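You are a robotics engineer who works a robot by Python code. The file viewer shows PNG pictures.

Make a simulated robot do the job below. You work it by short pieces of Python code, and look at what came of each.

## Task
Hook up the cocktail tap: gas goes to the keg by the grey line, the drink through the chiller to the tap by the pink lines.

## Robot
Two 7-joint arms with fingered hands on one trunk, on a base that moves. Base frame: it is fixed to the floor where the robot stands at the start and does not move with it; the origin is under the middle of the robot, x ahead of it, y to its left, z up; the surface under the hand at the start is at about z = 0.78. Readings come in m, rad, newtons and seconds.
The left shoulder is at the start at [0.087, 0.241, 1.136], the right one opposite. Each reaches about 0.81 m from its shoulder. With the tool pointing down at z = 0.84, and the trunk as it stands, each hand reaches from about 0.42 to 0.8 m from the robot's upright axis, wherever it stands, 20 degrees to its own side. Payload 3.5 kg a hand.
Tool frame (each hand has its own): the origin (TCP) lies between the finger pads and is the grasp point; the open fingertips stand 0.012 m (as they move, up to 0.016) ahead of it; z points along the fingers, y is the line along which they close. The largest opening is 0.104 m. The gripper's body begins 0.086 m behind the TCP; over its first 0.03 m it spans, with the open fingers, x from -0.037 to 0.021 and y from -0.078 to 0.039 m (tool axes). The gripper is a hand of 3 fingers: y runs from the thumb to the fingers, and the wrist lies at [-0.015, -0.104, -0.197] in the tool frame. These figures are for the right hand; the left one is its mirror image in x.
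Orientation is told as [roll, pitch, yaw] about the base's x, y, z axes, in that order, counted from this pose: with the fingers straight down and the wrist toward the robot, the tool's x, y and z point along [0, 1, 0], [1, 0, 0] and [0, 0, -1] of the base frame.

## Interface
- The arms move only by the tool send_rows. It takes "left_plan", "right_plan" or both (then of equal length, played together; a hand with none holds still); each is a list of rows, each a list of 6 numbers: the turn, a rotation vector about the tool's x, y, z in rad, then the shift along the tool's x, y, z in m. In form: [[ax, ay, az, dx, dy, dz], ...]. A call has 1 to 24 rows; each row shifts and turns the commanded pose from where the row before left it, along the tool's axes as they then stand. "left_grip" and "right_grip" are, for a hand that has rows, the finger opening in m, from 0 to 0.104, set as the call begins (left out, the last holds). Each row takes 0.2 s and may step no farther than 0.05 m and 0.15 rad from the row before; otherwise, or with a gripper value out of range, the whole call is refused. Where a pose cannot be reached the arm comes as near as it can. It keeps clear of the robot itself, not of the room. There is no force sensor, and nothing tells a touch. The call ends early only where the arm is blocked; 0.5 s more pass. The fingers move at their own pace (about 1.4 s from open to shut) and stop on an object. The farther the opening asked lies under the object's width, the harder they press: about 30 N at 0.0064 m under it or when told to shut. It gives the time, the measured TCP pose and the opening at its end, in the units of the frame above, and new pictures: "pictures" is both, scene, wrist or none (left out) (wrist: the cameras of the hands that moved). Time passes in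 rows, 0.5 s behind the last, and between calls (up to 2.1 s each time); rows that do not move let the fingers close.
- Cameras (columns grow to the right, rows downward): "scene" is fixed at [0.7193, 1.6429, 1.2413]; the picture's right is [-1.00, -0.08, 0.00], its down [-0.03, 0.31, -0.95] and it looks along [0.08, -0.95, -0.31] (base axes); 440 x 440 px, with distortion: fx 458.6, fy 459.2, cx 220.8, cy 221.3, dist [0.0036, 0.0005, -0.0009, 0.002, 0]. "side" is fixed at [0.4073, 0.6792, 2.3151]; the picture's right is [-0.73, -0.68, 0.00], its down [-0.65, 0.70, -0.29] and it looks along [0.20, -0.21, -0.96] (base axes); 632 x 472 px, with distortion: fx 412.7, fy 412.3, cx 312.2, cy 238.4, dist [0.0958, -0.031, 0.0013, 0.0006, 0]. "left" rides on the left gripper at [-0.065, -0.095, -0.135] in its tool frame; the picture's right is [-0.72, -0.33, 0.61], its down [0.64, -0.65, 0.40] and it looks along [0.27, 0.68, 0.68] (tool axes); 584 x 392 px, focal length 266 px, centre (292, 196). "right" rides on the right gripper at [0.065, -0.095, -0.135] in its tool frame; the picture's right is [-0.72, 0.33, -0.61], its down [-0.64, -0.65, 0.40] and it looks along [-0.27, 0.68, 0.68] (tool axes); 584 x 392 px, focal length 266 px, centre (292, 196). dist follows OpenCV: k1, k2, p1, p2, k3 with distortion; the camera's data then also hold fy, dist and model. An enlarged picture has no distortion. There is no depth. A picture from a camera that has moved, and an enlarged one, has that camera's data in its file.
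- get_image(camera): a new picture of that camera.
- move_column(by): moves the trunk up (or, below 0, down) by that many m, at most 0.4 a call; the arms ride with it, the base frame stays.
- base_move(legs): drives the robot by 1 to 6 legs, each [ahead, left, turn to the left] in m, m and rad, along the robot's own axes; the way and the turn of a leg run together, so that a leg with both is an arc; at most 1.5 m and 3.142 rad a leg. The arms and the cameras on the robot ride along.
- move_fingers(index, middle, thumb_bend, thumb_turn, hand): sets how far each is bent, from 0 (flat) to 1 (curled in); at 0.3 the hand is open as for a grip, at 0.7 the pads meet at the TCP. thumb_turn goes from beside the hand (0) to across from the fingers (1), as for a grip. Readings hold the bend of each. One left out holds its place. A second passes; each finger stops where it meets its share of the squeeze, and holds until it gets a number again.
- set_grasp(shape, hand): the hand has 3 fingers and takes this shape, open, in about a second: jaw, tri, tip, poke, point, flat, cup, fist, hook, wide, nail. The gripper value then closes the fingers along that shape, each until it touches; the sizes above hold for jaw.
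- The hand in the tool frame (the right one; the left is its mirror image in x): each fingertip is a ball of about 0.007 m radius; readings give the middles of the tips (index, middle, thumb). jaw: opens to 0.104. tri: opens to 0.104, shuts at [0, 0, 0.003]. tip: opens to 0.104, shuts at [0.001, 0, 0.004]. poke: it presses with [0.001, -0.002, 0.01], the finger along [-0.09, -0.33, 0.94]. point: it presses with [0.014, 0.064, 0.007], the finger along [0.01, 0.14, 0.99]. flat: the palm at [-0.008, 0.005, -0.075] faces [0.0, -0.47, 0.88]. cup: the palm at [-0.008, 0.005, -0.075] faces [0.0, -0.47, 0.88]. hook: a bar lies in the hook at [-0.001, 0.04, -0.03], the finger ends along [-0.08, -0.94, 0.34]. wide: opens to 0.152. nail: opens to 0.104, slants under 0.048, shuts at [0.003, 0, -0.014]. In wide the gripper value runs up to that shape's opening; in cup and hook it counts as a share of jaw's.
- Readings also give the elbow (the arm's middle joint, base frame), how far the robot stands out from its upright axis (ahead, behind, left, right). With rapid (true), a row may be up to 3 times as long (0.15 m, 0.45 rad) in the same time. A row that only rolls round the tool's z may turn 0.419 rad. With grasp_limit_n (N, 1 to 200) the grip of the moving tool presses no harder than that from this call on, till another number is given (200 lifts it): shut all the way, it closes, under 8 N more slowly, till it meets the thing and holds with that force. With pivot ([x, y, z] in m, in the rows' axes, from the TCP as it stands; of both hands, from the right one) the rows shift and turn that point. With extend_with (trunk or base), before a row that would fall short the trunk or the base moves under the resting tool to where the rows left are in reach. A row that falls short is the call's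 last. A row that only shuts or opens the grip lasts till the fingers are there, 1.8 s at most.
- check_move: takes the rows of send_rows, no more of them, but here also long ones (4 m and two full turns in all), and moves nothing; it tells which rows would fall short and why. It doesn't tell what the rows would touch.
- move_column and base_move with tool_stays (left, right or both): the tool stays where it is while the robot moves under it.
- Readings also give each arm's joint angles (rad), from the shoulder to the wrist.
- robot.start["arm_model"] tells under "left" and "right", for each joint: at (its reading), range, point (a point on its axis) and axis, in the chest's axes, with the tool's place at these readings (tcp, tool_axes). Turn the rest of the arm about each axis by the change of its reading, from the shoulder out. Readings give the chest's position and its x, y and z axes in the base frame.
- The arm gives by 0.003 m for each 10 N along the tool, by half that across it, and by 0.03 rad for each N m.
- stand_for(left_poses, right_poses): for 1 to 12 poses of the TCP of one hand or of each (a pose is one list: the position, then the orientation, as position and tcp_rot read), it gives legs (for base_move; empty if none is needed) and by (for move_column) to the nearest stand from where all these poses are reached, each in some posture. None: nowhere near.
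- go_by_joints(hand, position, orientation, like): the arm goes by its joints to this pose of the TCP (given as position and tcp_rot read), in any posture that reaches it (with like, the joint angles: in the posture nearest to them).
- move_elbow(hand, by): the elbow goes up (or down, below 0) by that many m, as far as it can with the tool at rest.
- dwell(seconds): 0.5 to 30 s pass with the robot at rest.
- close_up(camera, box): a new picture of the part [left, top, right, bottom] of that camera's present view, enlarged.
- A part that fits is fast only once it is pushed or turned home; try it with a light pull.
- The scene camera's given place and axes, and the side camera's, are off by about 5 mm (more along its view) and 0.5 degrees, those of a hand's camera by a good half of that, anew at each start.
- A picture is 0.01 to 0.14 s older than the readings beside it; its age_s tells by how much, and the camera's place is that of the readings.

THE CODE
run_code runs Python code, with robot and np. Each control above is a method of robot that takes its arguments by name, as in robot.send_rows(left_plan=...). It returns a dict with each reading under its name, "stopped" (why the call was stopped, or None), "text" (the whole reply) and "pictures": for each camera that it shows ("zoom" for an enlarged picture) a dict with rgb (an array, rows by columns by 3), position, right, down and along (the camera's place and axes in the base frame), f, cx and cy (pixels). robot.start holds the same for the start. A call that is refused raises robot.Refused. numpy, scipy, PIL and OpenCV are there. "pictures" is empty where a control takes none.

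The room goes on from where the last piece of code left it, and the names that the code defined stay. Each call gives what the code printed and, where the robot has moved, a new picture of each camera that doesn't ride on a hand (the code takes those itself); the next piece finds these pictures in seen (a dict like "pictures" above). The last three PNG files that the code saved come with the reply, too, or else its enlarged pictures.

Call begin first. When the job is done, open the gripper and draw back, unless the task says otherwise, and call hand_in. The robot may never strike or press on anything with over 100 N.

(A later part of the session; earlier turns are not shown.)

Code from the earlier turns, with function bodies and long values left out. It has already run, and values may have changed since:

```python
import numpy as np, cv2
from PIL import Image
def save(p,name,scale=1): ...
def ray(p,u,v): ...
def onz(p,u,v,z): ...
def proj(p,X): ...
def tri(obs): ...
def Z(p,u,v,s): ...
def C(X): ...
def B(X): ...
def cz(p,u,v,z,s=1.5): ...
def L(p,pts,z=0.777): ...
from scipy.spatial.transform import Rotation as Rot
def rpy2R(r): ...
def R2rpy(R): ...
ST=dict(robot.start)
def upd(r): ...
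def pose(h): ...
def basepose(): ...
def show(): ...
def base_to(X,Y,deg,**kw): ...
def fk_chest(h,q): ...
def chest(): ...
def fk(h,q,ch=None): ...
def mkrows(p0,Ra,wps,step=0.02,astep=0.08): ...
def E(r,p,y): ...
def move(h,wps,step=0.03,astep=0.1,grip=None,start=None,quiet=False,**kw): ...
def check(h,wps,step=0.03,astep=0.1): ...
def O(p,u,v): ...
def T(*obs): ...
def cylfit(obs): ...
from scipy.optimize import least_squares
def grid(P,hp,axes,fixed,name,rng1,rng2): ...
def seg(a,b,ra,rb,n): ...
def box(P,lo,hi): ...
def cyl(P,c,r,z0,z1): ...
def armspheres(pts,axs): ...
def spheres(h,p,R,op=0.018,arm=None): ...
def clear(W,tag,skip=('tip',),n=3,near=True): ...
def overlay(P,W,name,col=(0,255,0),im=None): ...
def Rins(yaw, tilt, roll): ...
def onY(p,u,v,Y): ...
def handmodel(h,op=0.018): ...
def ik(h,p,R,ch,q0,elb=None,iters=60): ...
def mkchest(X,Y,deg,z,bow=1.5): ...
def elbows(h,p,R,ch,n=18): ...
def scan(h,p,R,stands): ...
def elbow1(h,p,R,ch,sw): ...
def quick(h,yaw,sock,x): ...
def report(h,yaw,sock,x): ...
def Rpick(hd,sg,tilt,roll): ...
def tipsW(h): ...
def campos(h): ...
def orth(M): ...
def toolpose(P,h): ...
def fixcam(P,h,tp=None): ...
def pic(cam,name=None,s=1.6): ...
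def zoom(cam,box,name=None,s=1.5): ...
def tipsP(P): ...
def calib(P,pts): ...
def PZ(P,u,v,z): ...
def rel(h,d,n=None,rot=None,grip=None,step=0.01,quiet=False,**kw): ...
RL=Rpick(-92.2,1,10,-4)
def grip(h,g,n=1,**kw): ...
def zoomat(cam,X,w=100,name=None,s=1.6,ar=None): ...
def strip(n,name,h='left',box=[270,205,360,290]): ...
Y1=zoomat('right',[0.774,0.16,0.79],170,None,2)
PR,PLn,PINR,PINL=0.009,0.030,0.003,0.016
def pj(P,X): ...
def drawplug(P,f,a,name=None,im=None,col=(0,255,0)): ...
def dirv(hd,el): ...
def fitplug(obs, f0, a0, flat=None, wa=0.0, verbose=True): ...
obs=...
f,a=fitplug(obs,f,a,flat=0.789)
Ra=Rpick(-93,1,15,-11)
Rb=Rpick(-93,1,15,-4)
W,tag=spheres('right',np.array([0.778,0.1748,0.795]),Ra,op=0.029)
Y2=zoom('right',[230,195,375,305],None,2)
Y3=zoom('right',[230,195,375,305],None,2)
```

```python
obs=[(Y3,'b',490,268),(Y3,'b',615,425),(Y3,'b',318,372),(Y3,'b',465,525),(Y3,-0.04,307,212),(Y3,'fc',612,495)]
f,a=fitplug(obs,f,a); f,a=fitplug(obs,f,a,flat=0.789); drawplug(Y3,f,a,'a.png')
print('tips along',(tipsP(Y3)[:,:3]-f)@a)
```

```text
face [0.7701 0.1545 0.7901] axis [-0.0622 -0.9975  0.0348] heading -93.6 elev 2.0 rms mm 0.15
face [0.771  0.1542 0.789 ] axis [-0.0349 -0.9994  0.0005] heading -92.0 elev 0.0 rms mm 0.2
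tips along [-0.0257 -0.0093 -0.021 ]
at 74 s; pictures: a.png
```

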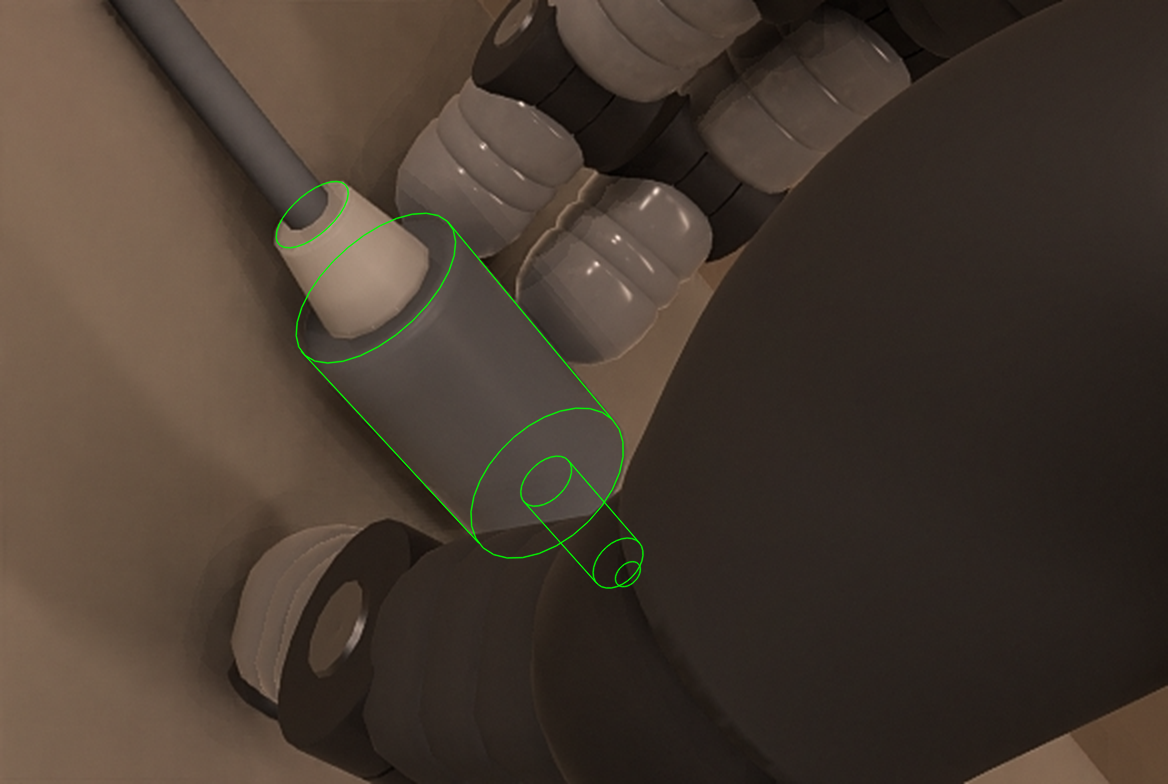

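```python
rel('right',[0.0005,-0.0008,-0.0008],n=2,rot=[0,3,0])
print(tipsW('right'))
grip('right',0.0,grasp_limit_n=14)
Y4=zoom('right',[230,195,375,305],None,2); overlay(Y4,tipsP(Y4),'a.png')
rel('right',[-0.01,0,0.035],step=0.008)
upd(robot.dwell(seconds=1))
Y5=zoom('right',[230,195,375,305],None,2); overlay(Y5,tipsP(Y5),'b.png'); print(ST['right_fingertips'])
S2=zoomat('scene',pose('right')[0],45,'c.png',2)
```

```text
right at [0.7674 0.1746 0.7936] err mm [0.1 0.4 0.4] rot err 0.33 open 0.0305 q [ 1.29  0.04 -1.14  0.6   0.37 -1.02  0.7 ]
[[0.7901 0.1786 0.7889 0.007 ]
 [0.7881 0.1622 0.7929 0.007 ]
 [0.7425 0.1753 0.7888 0.007 ]]
right open 0.0199 tips [[0.0048, 0.0153, 0.0039], [-0.0111, 0.0152, 0.0029], [0.0011, -0.0132, 0.0009]] bend [0.65, 0.64, 0.63, 1.0]
right at [0.7557 0.1738 0.829 ] err mm [ 0.8  1.7 -0.5] rot err 0.51 open 0.0165 q [ 1.29  0.13 -1.13  0.85  0.37 -1.19  0.72]
[[0.0059, 0.0145, 0.0039], [-0.011, 0.0145, 0.0037], [0.0004, -0.0141, 0.0012]]
at 78 s; pictures: scene, side, a.png, b.png, c.png
```

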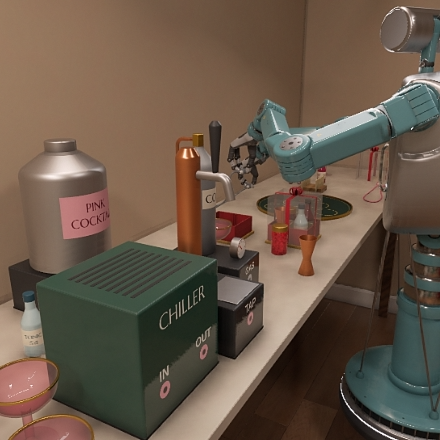

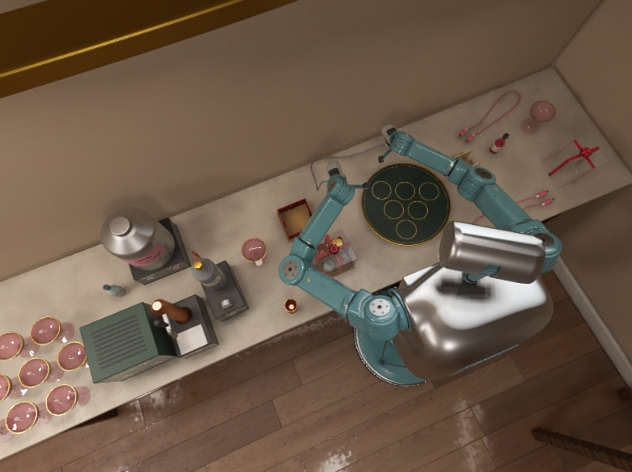

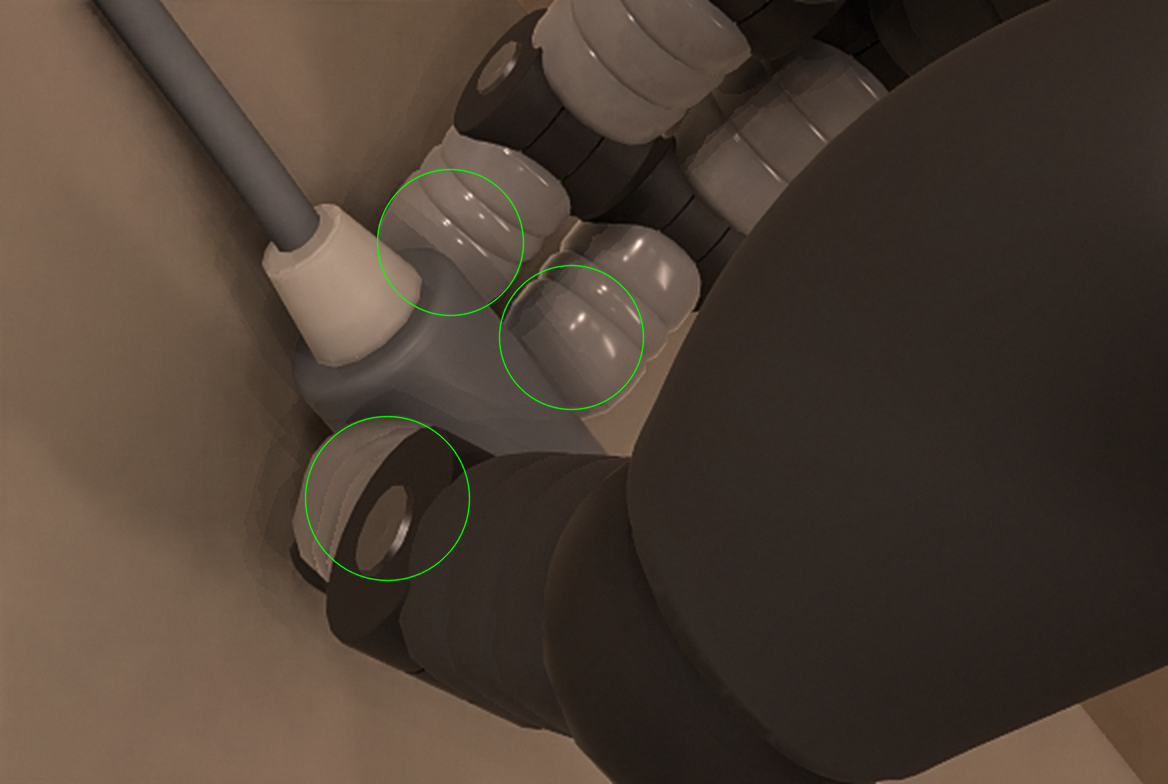

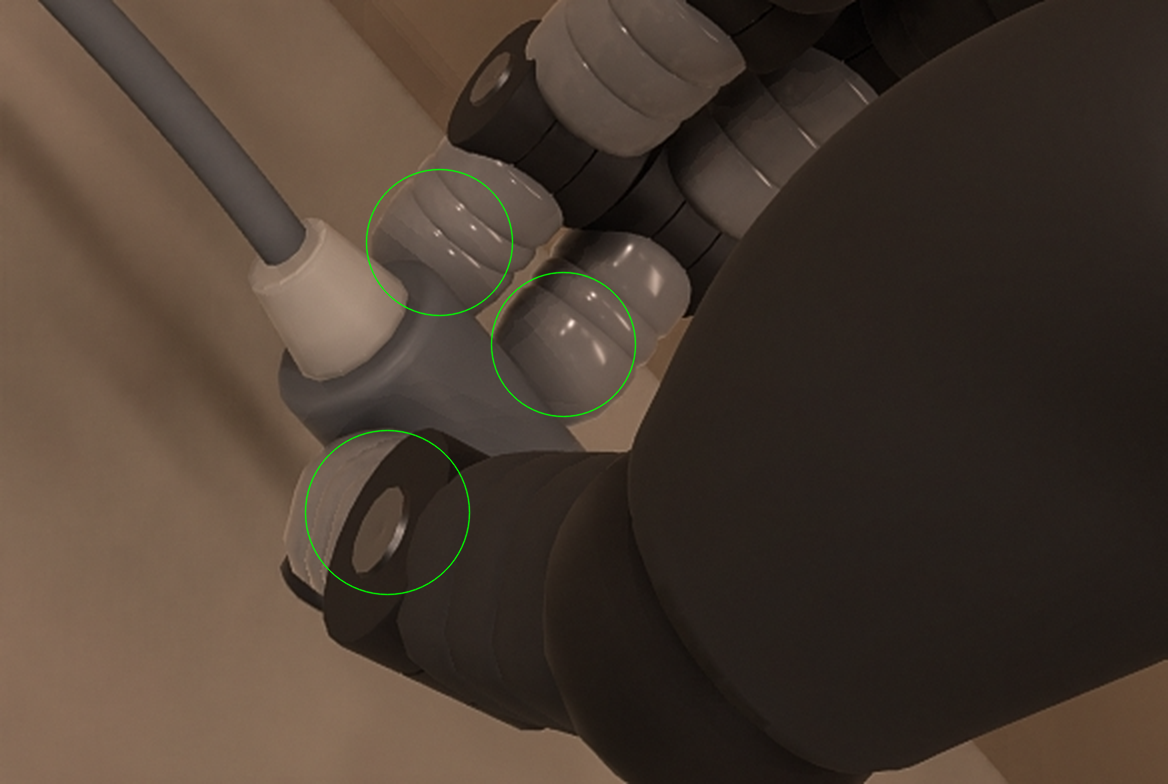

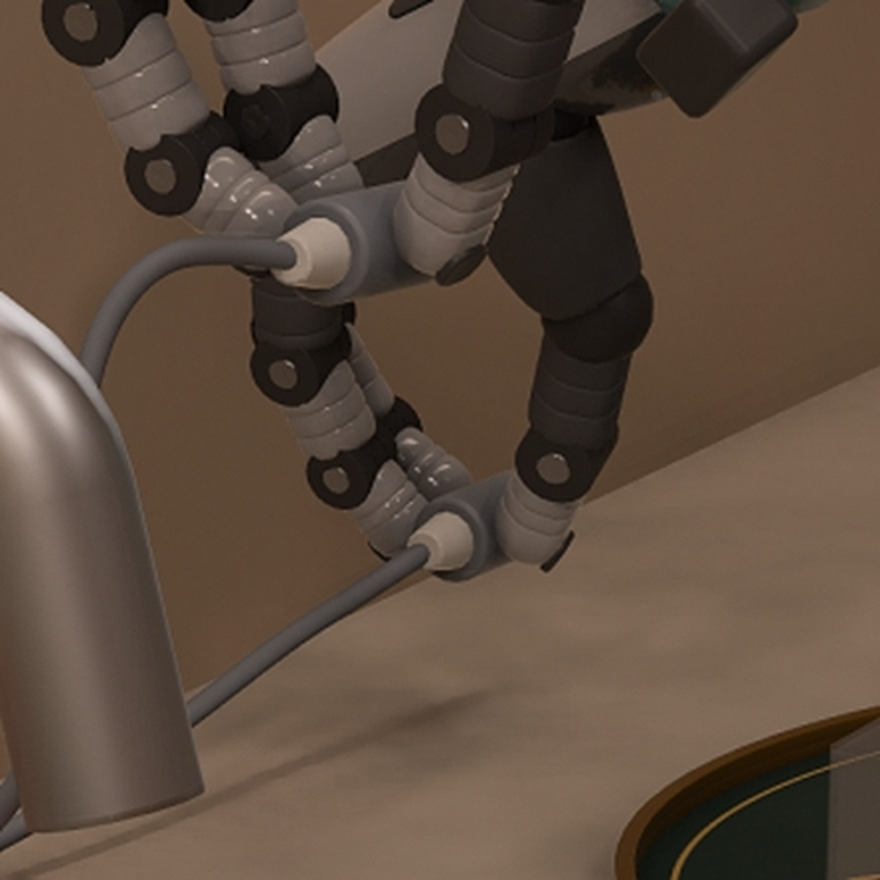

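```python
def move2(wl,wr,step=0.025,astep=0.08,quiet=False,**kw):
    pl_,Rl=pose('left'); pr_,Rr=pose('right'); Lr=[];Rr_=[]
    for (a1,A1),(b1,B1) in zip(wl,wr):
        a1=np.array(a1,float);b1=np.array(b1,float)
        n=int(np.ceil(max(np.linalg.norm(a1-pl_)/step,np.linalg.norm(b1-pr_)/step,Rot.from_matrix(Rl.T@A1).magnitude()/astep,Rot.from_matrix(Rr.T@B1).magnitude()/astep,1)))
        for (p,R,p1,R1,out) in((pl_,Rl,a1,A1,Lr),(pr_,Rr,b1,B1,Rr_)):
            rv=Rot.from_matrix(R.T@R1).as_rotvec()/n; dp=(p1-p)/n
            for i in range(n):
                out.append([float(x) for x in np.r_[rv,R.T@dp]]); R=R@Rot.from_rotvec(rv).as_matrix()
        pl_,Rl,pr_,Rr=a1,A1,b1,B1
    for i in range(0,len(Lr),24):
        r=upd(robot.send_rows(left_plan=Lr[i:i+24],right_plan=Rr_[i:i+24],**kw))
        if r['stopped']: print(r['text'][:500]); break
    if not quiet: show()
    return r
def armW(h):
    _,_,pts,axs=fk(h,ST[h+'_joint angles']); return spheres(h,*pose(h),arm=(pts,axs))
def gap(Wa,Wb):
    return (np.linalg.norm(Wa[:,None,:3]-Wb[None,:,:3],axis=2)-Wa[:,None,3]-Wb[None,:,3]).min()
def status():
    a,ta=armW('left'); b,tb=armW('right'); print('L',clear(a,ta,n=2),'R',clear(b,tb,n=2),'arms gap',round(gap(a,b),3))
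Rr0=pose('right')[1]
move('right',[([0.70,0.17,0.90],Rr0),([0.62,0.16,0.98],Rr0)],step=0.02)
move('left',([0.61,0.46,0.99],RL),step=0.02)
r=upd(robot.move_column(by=0.21)); show(); status()
Y6=zoom('right',[230,195,375,305],'a.png',1.5); Z10=zoom('left',[250,195,395,305],'b.png',1.5)
```

```text
right at [0.6213 0.1608 0.9781] err mm [-1.3 -0.8  1.9] rot err 0.16 open 0.0137 q [ 1.33  0.48 -1.03  1.83  0.54 -1.88  0.89]
left at [0.6111 0.4617 0.9891] err mm [-1.1 -1.7  0.9] rot err 0.38 open 0.0108 q [ 1.27  0.67 -0.96  1.98  0.78 -1.49  1.07]
t 85.4 base [0.057  0.3254 0.1785] chest [0.067  0.3293 1.3761] travel [-0.471, 0.283]
left [0.612  0.4618 1.1975] rpy [-9.9 -4.2 -2.3] open 0.0107 elbow [0.3293 0.6914 1.2419] q [ 1.01  0.47 -0.72  1.77  0.65 -1.54  0.81]
right [0.6221 0.1616 1.1853] rpy [-15.   -1.2  -3.1] open 0.0155 elbow [0.3507 0.0265 1.2394] q [ 1.06  0.28 -0.75  1.61  0.26 -1.84  0.58]
L [(0.1683, 'wall', 'finger'), (0.26, 'gift', 'elbow')] R [(0.158, 'wall', 'finger'), (0.3704, 'jig', 'elbow')] arms gap 0.126
at 86 s; pictures: scene, side, a.png, b.png
```

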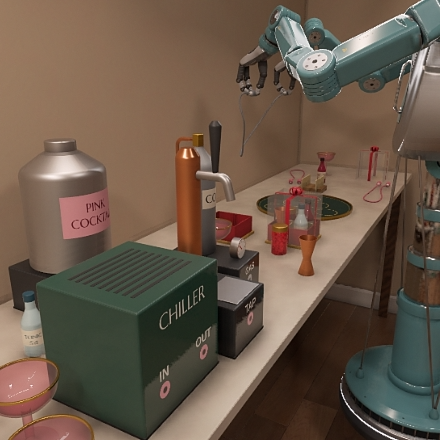

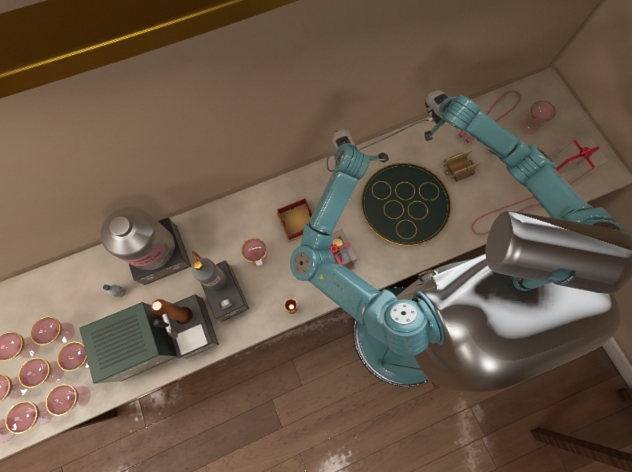

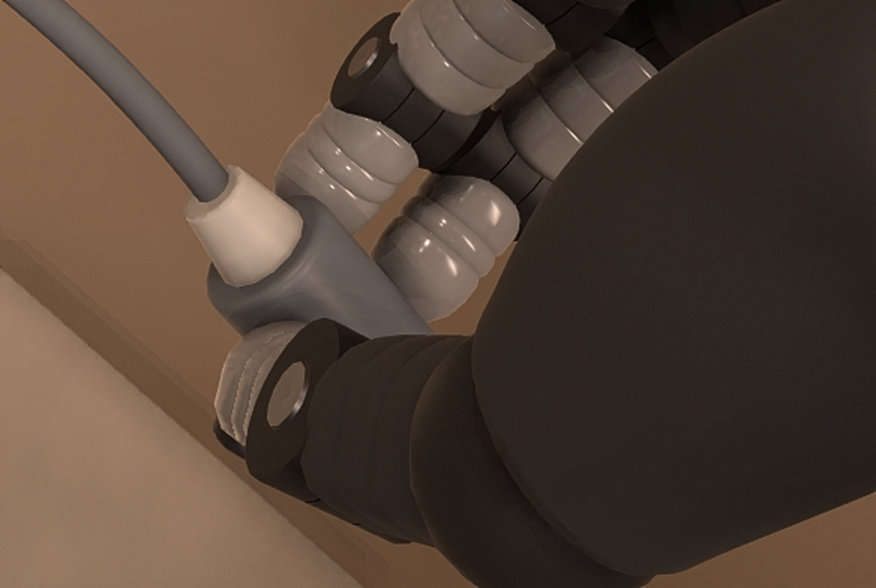

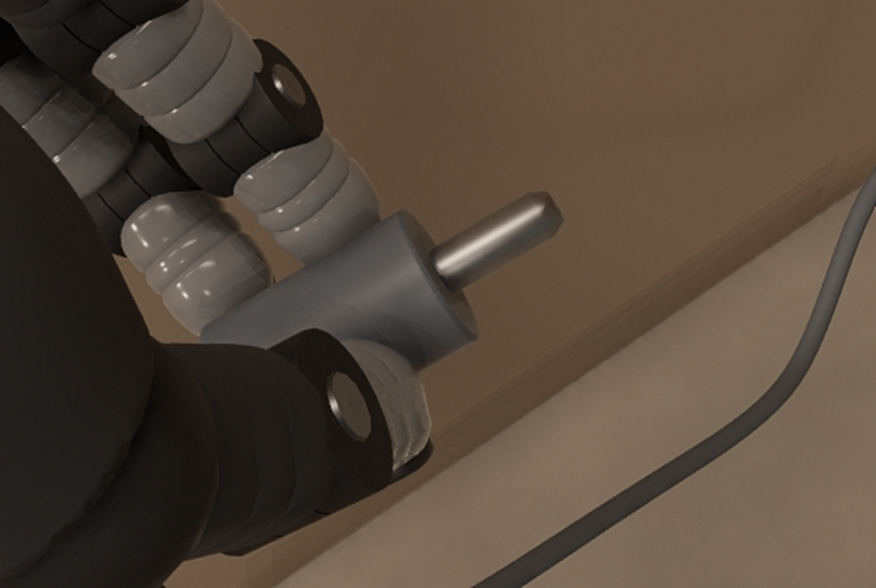

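```python
upd(robot.dwell(seconds=1))
Pf=pic('right'); print(proj(Pf,B(pose('left')[0])))
Pf=pic('left'); print(proj(Pf,B(pose('right')[0])))
move('right',([0.56,0.22,1.13],pose('right')[1]))
upd(robot.dwell(seconds=1))
Pf=pic('right'); print(proj(Pf,B(pose('left')[0])))
A1=zoom('left',[270,205,360,290],'a.png',2)
A2=zoomat('scene',pose('left')[0],40,'b.png',2)
A3=zoomat('side',pose('left')[0],50,'c.png',1.5)
```

```text
[-1916.0965 -2038.275 ]
[722.217  -50.2148]
right at [0.5588 0.2201 1.1293] err mm [ 1.2 -0.1  0.7] rot err 0.1 open 0.0155 q [ 0.89  0.21 -0.88  1.79  0.12 -1.93  0.75]
[ -31.5279 -656.3917]
at 89 s; pictures: scene, side, a.png, b.png, c.png
```

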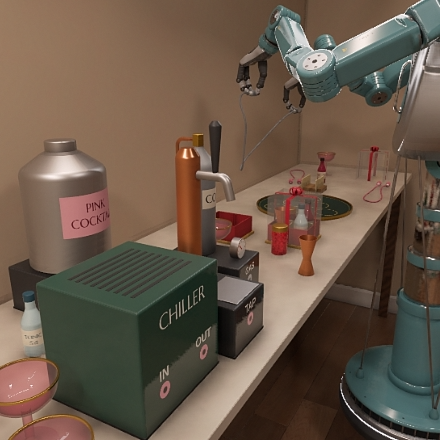

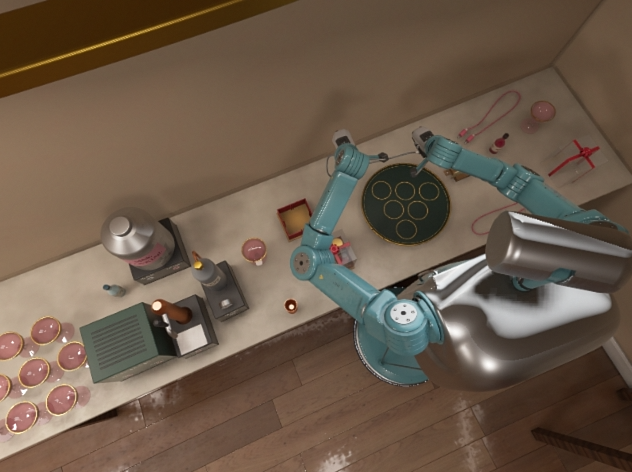

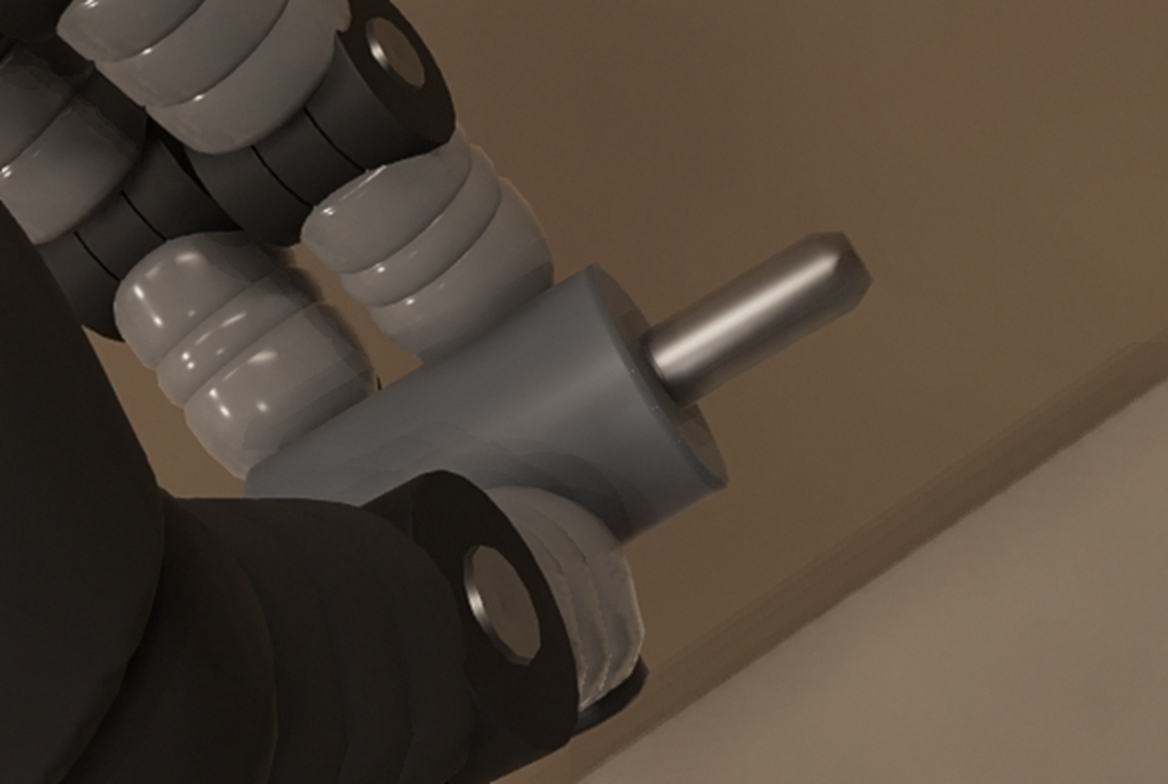

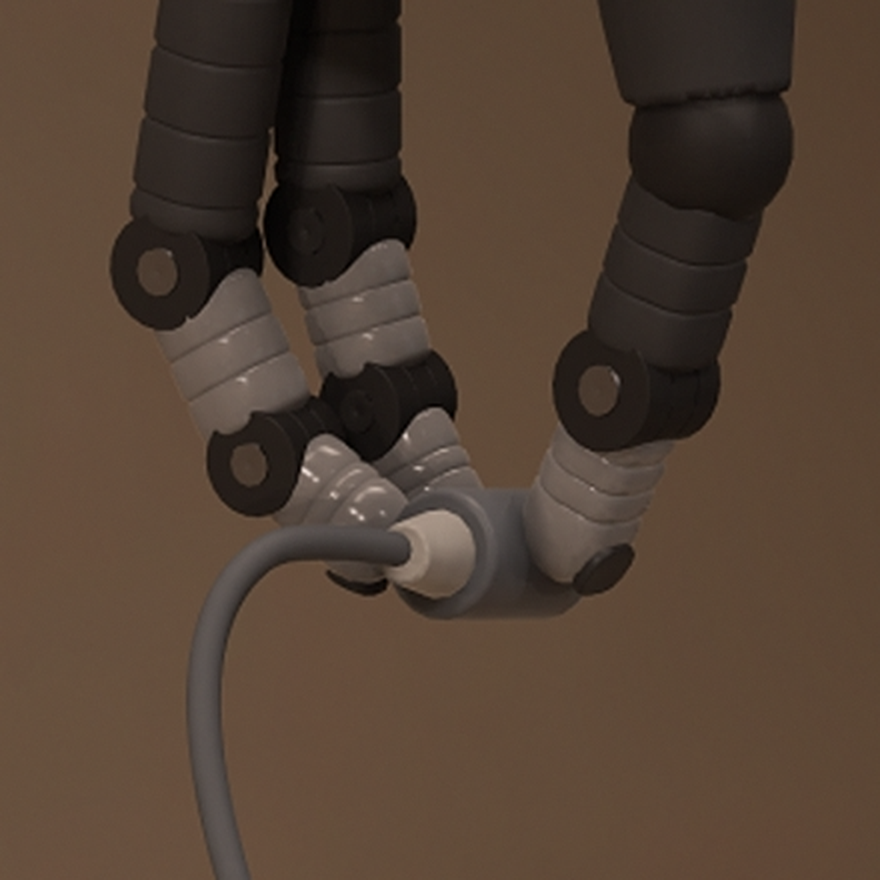

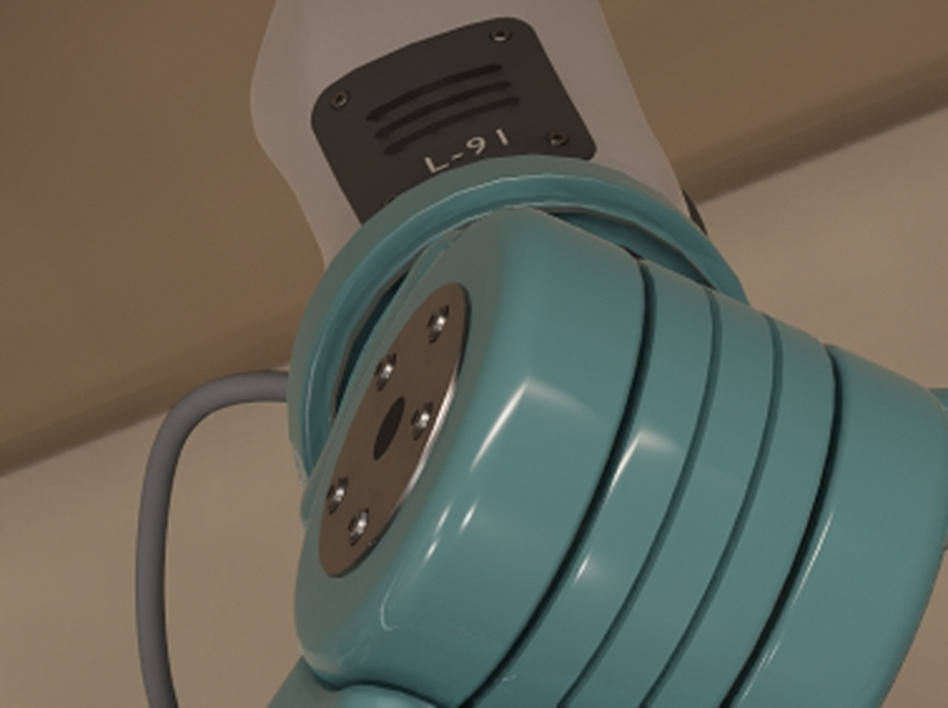

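```python
PLn=0.029; PINL=0.0165
def fitplug(obs,f0,a0,flat=None,wa=0.0,verbose=True,free=()):
    rays=[(k,[i for i,F in enumerate(free) if F is P])+tuple(C(x) for x in ray(*O(P,u,v))) for P,k,u,v in obs]
    a0=np.array(a0,float); a0/=np.linalg.norm(a0); e1=np.cross(a0,[0.1,0.2,1]); e1/=np.linalg.norm(e1); e2=np.cross(a0,e1)
    tt=np.linspace(0,2*np.pi,1440)[:,None]; ct,st=np.cos(tt),np.sin(tt)
    def un(x):
        a=a0+x[3]*e1+x[4]*e2; return np.array(f0)+x[:3],a/np.linalg.norm(a)
    def res(x):
        f,a=un(x); out=[]
        for k,fi,o,d in rays:
            if fi: o=o+x[5+3*fi[0]:8+3*fi[0]]
            if k in('b','p'):
                n=np.cross(a,d); n/=np.linalg.norm(n); out.append(abs(n@(o-f))-(PR if k=='b' else PINR))
            elif k in('fc','rc'):
                c=f-a*((PLn-0.0007) if k=='rc' else 0.0003); n=np.cross(a,d); n/=np.linalg.norm(n); m=np.cross(a,n)
                Q=c+PR*0.98*(ct*n+st*m); out.append(np.linalg.norm(np.cross(Q-o,d),axis=1).min())
            else: out+=list(np.cross(f+a*k-o,d))
        if flat is not None: out+=[(f[2]-flat)*3,a[2]*0.1]
        out+=list(x[:3]*0.02)+list(x[3:5]*(0.0003+wa))+list(x[5:]*0.01)
        return np.array(out)*1000
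    n=5+3*len(free); sc_=np.array([.001]*3+[.05]*2+[.001]*(n-5))
    def jac(x):
        return np.array([(res(x+0.02*sc_*e)-res(x-0.02*sc_*e))/(0.04*sc_[i]) for i,e in enumerate(np.eye(n))]).T
    s=least_squares(res,np.zeros(n),jac=jac,x_scale=sc_); f,a=un(s.x); fitplug.shift=s.x[5:].reshape(-1,3)
    if verbose: print('face',f,'axis',a,'heading',np.degrees(np.arctan2(a[1],a[0])).round(1),'elev',np.degrees(np.arcsin(a[2])).round(1),'rms mm',np.sqrt(np.mean(s.fun**2)).round(2),'shift',fitplug.shift*1000)
    return f,a
p,R=A1['tp']
oA=[(A1,'b',585,268),(A1,'b',275,451),(A1,'b',715,492),(A1,'b',635,537),(A1,'p',660,322),(A1,'p',800,241),(A1,'p',700,398),(A1,'p',845,317),(A1,0.0165,857,254),(A1,'fc',642,380),(A1,'fc',690,455),(A1,'fc',632,300),(A1,'fc',712,428),(A1,'rc',247,480)]
f0=p+R@[-0.017,0,0.004]; a0=np.array([0,-1,0.])
f,a=fitplug(oA,f0,a0); print(R.T@(f-p),R.T@a)
oS=[(A2,'b',460,489),(A2,'b',520,490),(A2,'b',450,619),(A2,'b',540,617),(A2,-0.039,406,548),(A2,-0.029,442,552),(A2,'fc',575,600),(A2,'rc',497,555)]
f,a=fitplug(oA+oS,f,a,free=(A2,)); print(R.T@(f-p),R.T@a)
drawplug(A1,f,a,'a.png'); drawplug(A2,f-fitplug.shift[0],a,'b.png')
INH={'left':(R.T@(f-p),R.T@a)}
```

```text
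face [0.6072 0.4444 1.1924] axis [-0.066  -0.9973 -0.0321] heading -93.8 elev -1.8 rms mm 0.22 shift []
[-0.0159 -0.0044  0.008 ] [-0.9792 -0.0311  0.2007]
face [0.6074 0.4445 1.1921] axis [-0.0626 -0.9971 -0.0434] heading -93.6 elev -2.5 rms mm 0.21 shift [[-8.056  22.9796 12.0011]]
[-0.0158 -0.0042  0.0083] [-0.9769 -0.0285  0.212 ]
at 89 s; pictures: a.png, b.png
```

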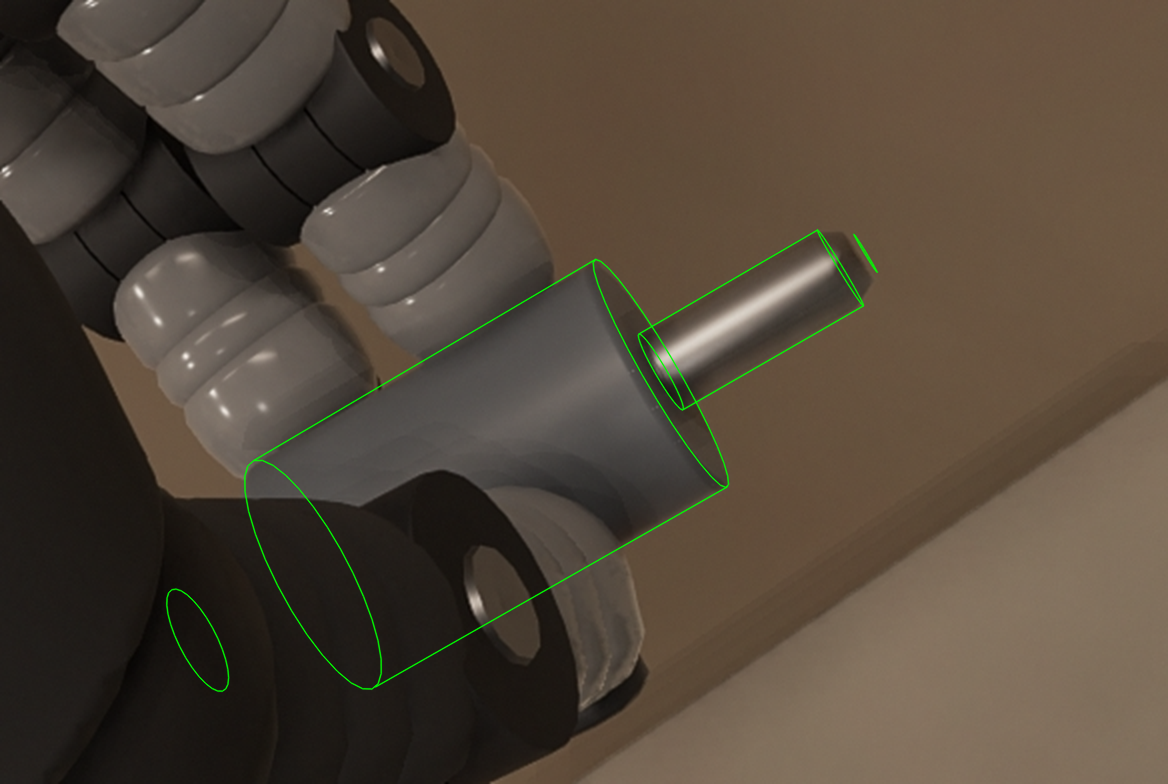

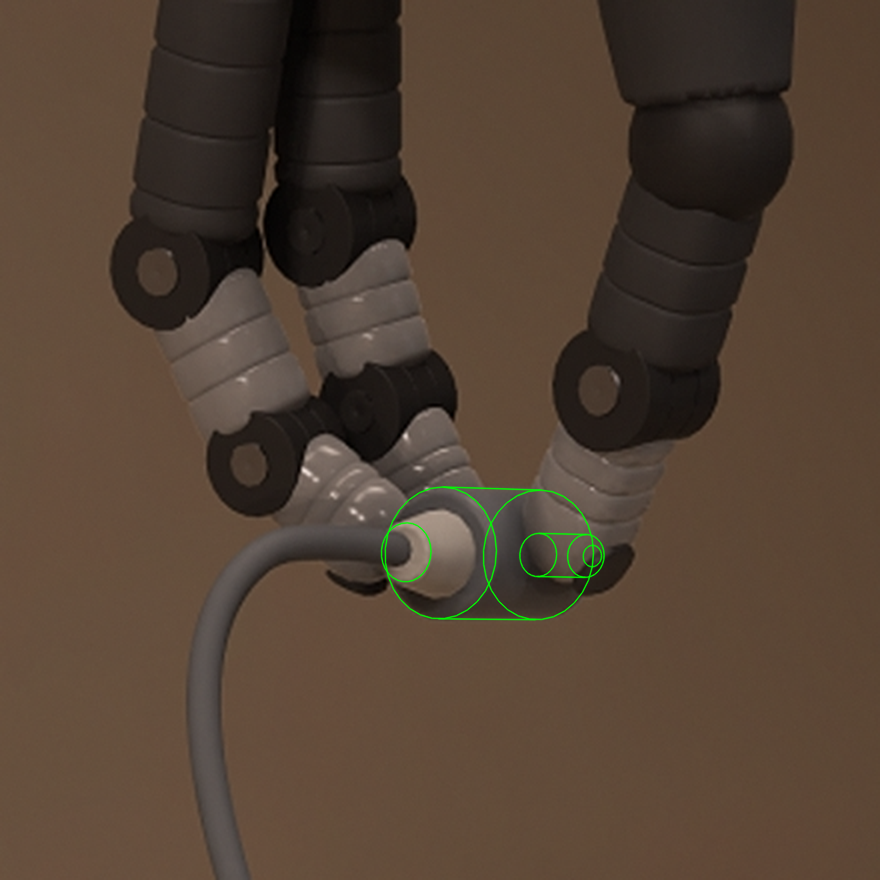

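```python
def predict(h,p,R,ch=None,q0=None,sw=0):
    ch=ch or chest(); p=np.array(p,float); r=elbow1(h,p,R,ch,sw)
    q,err,pts,axs=ik(h,p,R,ch,q0 if q0 is not None else ST[h+'_joint angles'],None if r is None else r[0])
    W,tag=spheres(h,p,R,arm=(pts,axs)); return q,err,W,tag
wl=[([0.50,0.48,1.2],Rpick(-65,1,10,-4)),([0.48,0.46,1.19],Rpick(-45,1,10,-4)),([0.48,0.43,1.17],Rpick(-45,1,10,-4)),([0.48,0.41,1.16],Rpick(-45,1,10,-4))]
wr=[([0.66,0.2,1.2],Rpick(-90,1,15,-4)),([0.69,0.27,1.27],Rpick(-90,1,15,-8)),([0.68,0.35,1.37],Rpick(-90,1,15,-10)),([0.61,0.39,1.42],Rpick(-90,1,15,-10))]
for a_,b_ in zip(wl,wr):
    ql,el,Wl,tl=predict('left',*a_); qr,er,Wr,tr=predict('right',*b_); print(ql.round(2),round(el,4),qr.round(2),round(er,4),'gap',round(gap(Wl,Wr),3))
check('left',wl); check('right',wr)
for st in[(0.04,0.62,45,1.3),(0.04,0.70,45,1.3),(0.04,0.70,45,1.36),(0.04,0.72,35,1.33),(0.04,0.8,25,1.33)]:
    ch=mkchest(*st); ql,el,Wl,tl=predict('left',[0.335,0.983,0.835],Rins(90,12,0),ch); qr,er,Wr,tr=predict('right',[0.37,1.03,1.27],Rpick(-45,1,15,-10),ch)
    print(st,ql.round(2),round(el,4),qr.round(2),round(er,4),'gap',round(gap(Wl,Wr),3),clear(Wl,tl,n=2),clear(Wr,tr,n=1))
```

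```text
[ 1.62  0.74 -1.56  2.25  0.87 -1.69  1.95] 0.0 [ 1.62  0.36 -1.56  1.41  0.84 -1.44  1.01] 0.0 gap 0.13
[ 1.6   0.51 -1.57  2.19  0.96 -2.01  2.38] 0.0003 [ 1.72  0.09 -1.51  1.09  0.86 -1.45  0.93] 0.0 gap 0.105
[ 1.56  0.4  -1.61  2.12  0.93 -2.01  2.43] 0.0008 [ 1.71 -0.37 -0.75  0.6   0.18 -1.59  0.56] 0.0 gap 0.066
[ 1.55  0.33 -1.63  2.07  0.92 -2.01  2.46] 0.0004 [ 1.99 -0.3  -1.3   0.78  0.88 -1.71  0.86] 0.0 gap 0.099
left hand would fall short: row 4 (row 4: the arm would meet the other arm; short by 0.01 m and 0.0 rad; the last pose is in reach with the trunk moved by -0.05 m; with extend_with the robot looks for a place from which the rows are in reach)
left fingertips at the last pose, as now bent (base frame): [[0.618, 0.173, 1.16], [0.615, 0.189, 1.157], [0.592, 0.169, 1.158]]
every row is in reach
right fingertips at the last pose, as now bent (base frame): [[0.733, 0.102, 1.418], [0.725, 0.088, 1.422], [0.706, 0.11, 1.416]]
(0.04, 0.62, 45, 1.3) [ 1.13  0.14 -1.91  1.4   0.51 -1.45  2.48] 0.0 [ 1.84 -0.15 -1.37  1.22  0.86 -1.81  1.12] 0.0 gap 0.164 [(0.0099, 'gasbase', 'finger'), (0.0348, 'gauge', 'finger')] [(0.1144, 'handle2', 'finger')]
(0.04, 0.7, 45, 1.3) [ 1.13 -0.03 -2.01  1.43  0.59 -1.57  2.65] 0.0 [ 1.83  0.08 -1.34  1.67  0.95 -1.98  1.29] 0.0 gap 0.151 [(0.0099, 'gasbase', 'finger'), (0.0348, 'gauge', 'finger')] [(0.1144, 'handle2', 'finger')]
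(0.04, 0.7, 45, 1.36) [ 1.01 -0.1  -2.07  1.19  0.53 -1.42  2.64] 0.0 [ 1.73  0.09 -1.43  1.75  0.88 -1.94  1.39] 0.0 gap 0.123 [(0.0099, 'gasbase', 'finger'), (0.0348, 'gauge', 'finger')] [(0.1144, 'handle2', 'finger')]
(0.04, 0.72, 35, 1.33) [ 1.08  0.06 -2.04  1.47  0.58 -1.6   2.81] 0.0 [ 1.78 -0.05 -1.37  1.65  0.9  -1.88  1.27] 0.0 gap 0.13 [(0.0099, 'gasbase', 'finger'), (0.0348, 'gauge', 'finger')] [(0.1144, 'handle2', 'finger')]
(0.04, 0.8, 25, 1.33) [ 1.07 -0.02 -2.1   1.51  0.73 -1.71  3.  ] 0.0225 [ 1.78 -0.01 -1.34  1.88  0.95 -1.89  1.29] 0.0 gap 0.112 [(0.0099, 'gasbase', 'finger'), (0.0348, 'gauge', 'finger')] [(0.1144, 'handle2', 'finger')]
at 89 s; pictures: scene, side
```

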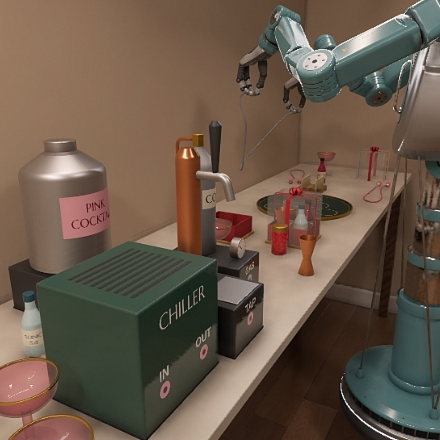

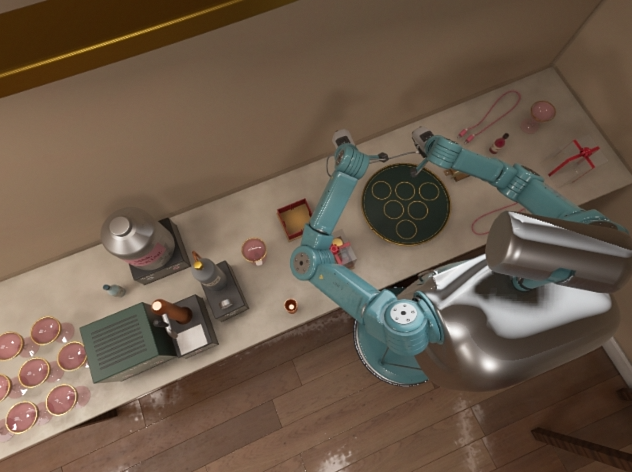

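```python
move2([([0.53,0.505,1.19],Rpick(-80,1,10,-4))],[([0.62,0.235,1.30],Rpick(-90,1,15,-8))]); status()
r=upd(robot.base_move(legs=[[-0.03,0,0],[0,0,float(np.radians(45))]])); show()
r=base_to(0.035,0.58,45); show(); status()
```

```text
t 91.1 base [0.057  0.3254 0.1785] chest [0.0659 0.3291 1.3759] travel [-0.471, 0.283]
left [0.5286 0.5044 1.1921] rpy [-10.1  -4.   10.1] open 0.0112 elbow [0.2869 0.7315 1.2169] q [ 0.84  0.62 -0.65  2.18  0.56 -1.78  1.1 ]
right [0.6199 0.2334 1.3   ] rpy [-15.   -7.7   0.1] open 0.0158 elbow [0.3847 0.0459 1.344 ] q [ 1.44  0.22 -1.    1.56  0.5  -1.89  0.78]
L [(0.2466, 'gift', 'elbow'), (0.2554, 'wall', 'finger')] R [(0.1638, 'wall', 'finger'), (0.4548, 'jig', 'elbow')] arms gap 0.114
t 94.2 base [ 0.0273  0.3305 44.067 ] chest [0.0343 0.3375 1.3763] travel [-0.471, 0.283]
left [0.2446 0.7856 1.1905] rpy [-10.1  -3.9  54.2] open 0.0112 elbow [-0.0867  0.7805  1.2161] q [ 0.84  0.62 -0.65  2.18  0.56 -1.78  1.1 ]
right [0.5009 0.6529 1.2998] rpy [-15.   -7.8  44.2] open 0.0156 elbow [0.4619 0.3577 1.3429] q [ 1.44  0.22 -1.    1.56  0.5  -1.89  0.78]
t 96.9 base [ 0.0352  0.5788 44.8119] chest [0.0417 0.5898 1.3776] travel [-0.471, 0.283]
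left [0.2462 1.0405 1.1906] rpy [-10.1  -3.9  55. ] open 0.0112 elbow [-0.0846  1.0297  1.2179] q [ 0.84  0.62 -0.65  2.18  0.56 -1.78  1.1 ]
right [0.5014 0.9117 1.2995] rpy [-14.9  -7.7  44.9] open 0.0156 elbow [0.4664 0.615  1.3443] q [ 1.44  0.22 -1.    1.56  0.5  -1.89  0.78]
L [(0.0998, 'handle2', 'finger'), (0.1211, 'handle', 'finger')] R [(0.1835, 'valve', 'finger'), (0.2018, 'pipe', 'finger')] arms gap 0.114
at 97 s; pictures: scene, side
```

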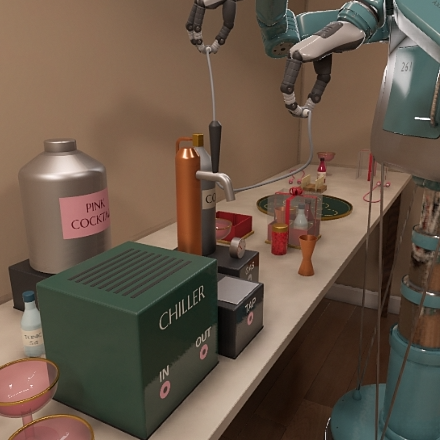

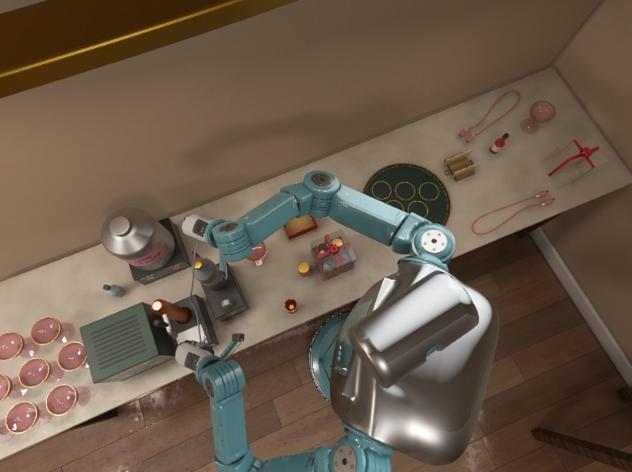

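```python
def Rfor(h,Rnom,target=(1,0,0)):
    a=Rnom@INH[h][1]; t=np.array(target,float); t/=np.linalg.norm(t); v=np.cross(a,t)
    return Rot.from_rotvec(v/np.linalg.norm(v)*np.arcsin(np.linalg.norm(v))).as_matrix()@Rnom
def pfor(h,R,face): return np.array(face,float)-R@INH[h][0]
AG=dirv(np.radians(2.4),0)
RG=Rfor('left',Rins(90,12,0),AG); print(np.degrees(R2rpy(RG)))
Rr0=pose('right')[1]
move2([([0.25,1.02,1.10],Rpick(-22,1,10,-2))],[([0.43,0.985,1.35],Rr0)]); status()
r=upd(robot.move_column(by=-0.07)); show()
pG=pfor('left',RG,[0.30,0.981,0.86])
check('left',[(pG,RG),(pfor('left',RG,[0.36,0.983,0.83]),RG)])
move('left',(pG+[0,0,0.05],RG),step=0.02); status()
G1=pic('left','a.png',2)
zoom('scene',[170,90,370,290],'b.png',2)
```

```text
[-12.2442  -0.0016  94.0354]
t 98.5 base [ 0.0352  0.5788 44.8119] chest [0.0406 0.5894 1.3795] travel [-0.471, 0.283]
left [0.2481 1.0195 1.1009] rpy [-10.3  -1.9  67.7] open 0.0113 elbow [-0.0875  0.9967  1.1733] q [ 0.66  0.54 -0.8   2.13  0.25 -1.77  1.33]
right [0.4298 0.9863 1.3493] rpy [-15.   -7.7  44.9] open 0.0156 elbow [0.4035 0.671  1.4346] q [ 1.75 -0.06 -1.25  1.16  0.75 -1.78  0.93]
L [(0.0838, 'handle', 'finger'), (0.1035, 'handle2', 'finger')] R [(0.2163, 'handle2', 'finger'), (0.2301, 'valve', 'finger')] arms gap 0.14
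t 100.0 base [ 0.0352  0.5788 44.8119] chest [0.049  0.5975 1.3069] travel [-0.401, 0.353]
left [0.2487 1.0193 1.0312] rpy [-10.   -2.1  68.1] open 0.0 elbow [-0.0552  0.9264  1.0443] q [ 0.46  0.27 -0.5   2.17 -0.02 -1.85  0.96]
right [0.4299 0.9839 1.2816] rpy [-14.9  -7.7  44.9] open 0.0157 elbow [0.3901 0.6996 1.3034] q [ 1.56 -0.17 -0.87  1.22  0.3  -1.96  0.7 ]
every row is in reach
left fingertips at the last pose, as now bent (base frame): [[0.727, 0.757, 0.832], [0.711, 0.762, 0.829], [0.717, 0.753, 0.832]]
left at [0.2837 0.984  0.914 ] err mm [-1.1 -0.1  0.7] rot err 0.28 open 0.0 q [ 0.33  0.04 -0.65  1.79 -0.44 -1.73  1.45]
L [(0.0645, 'tapbase', 'finger'), (0.0738, 'gasbase', 'finger')] R [(0.1626, 'valve', 'finger'), (0.1694, 'handle2', 'finger')] arms gap 0.19
at 103 s; pictures: scene, side, a.png, b.png
```

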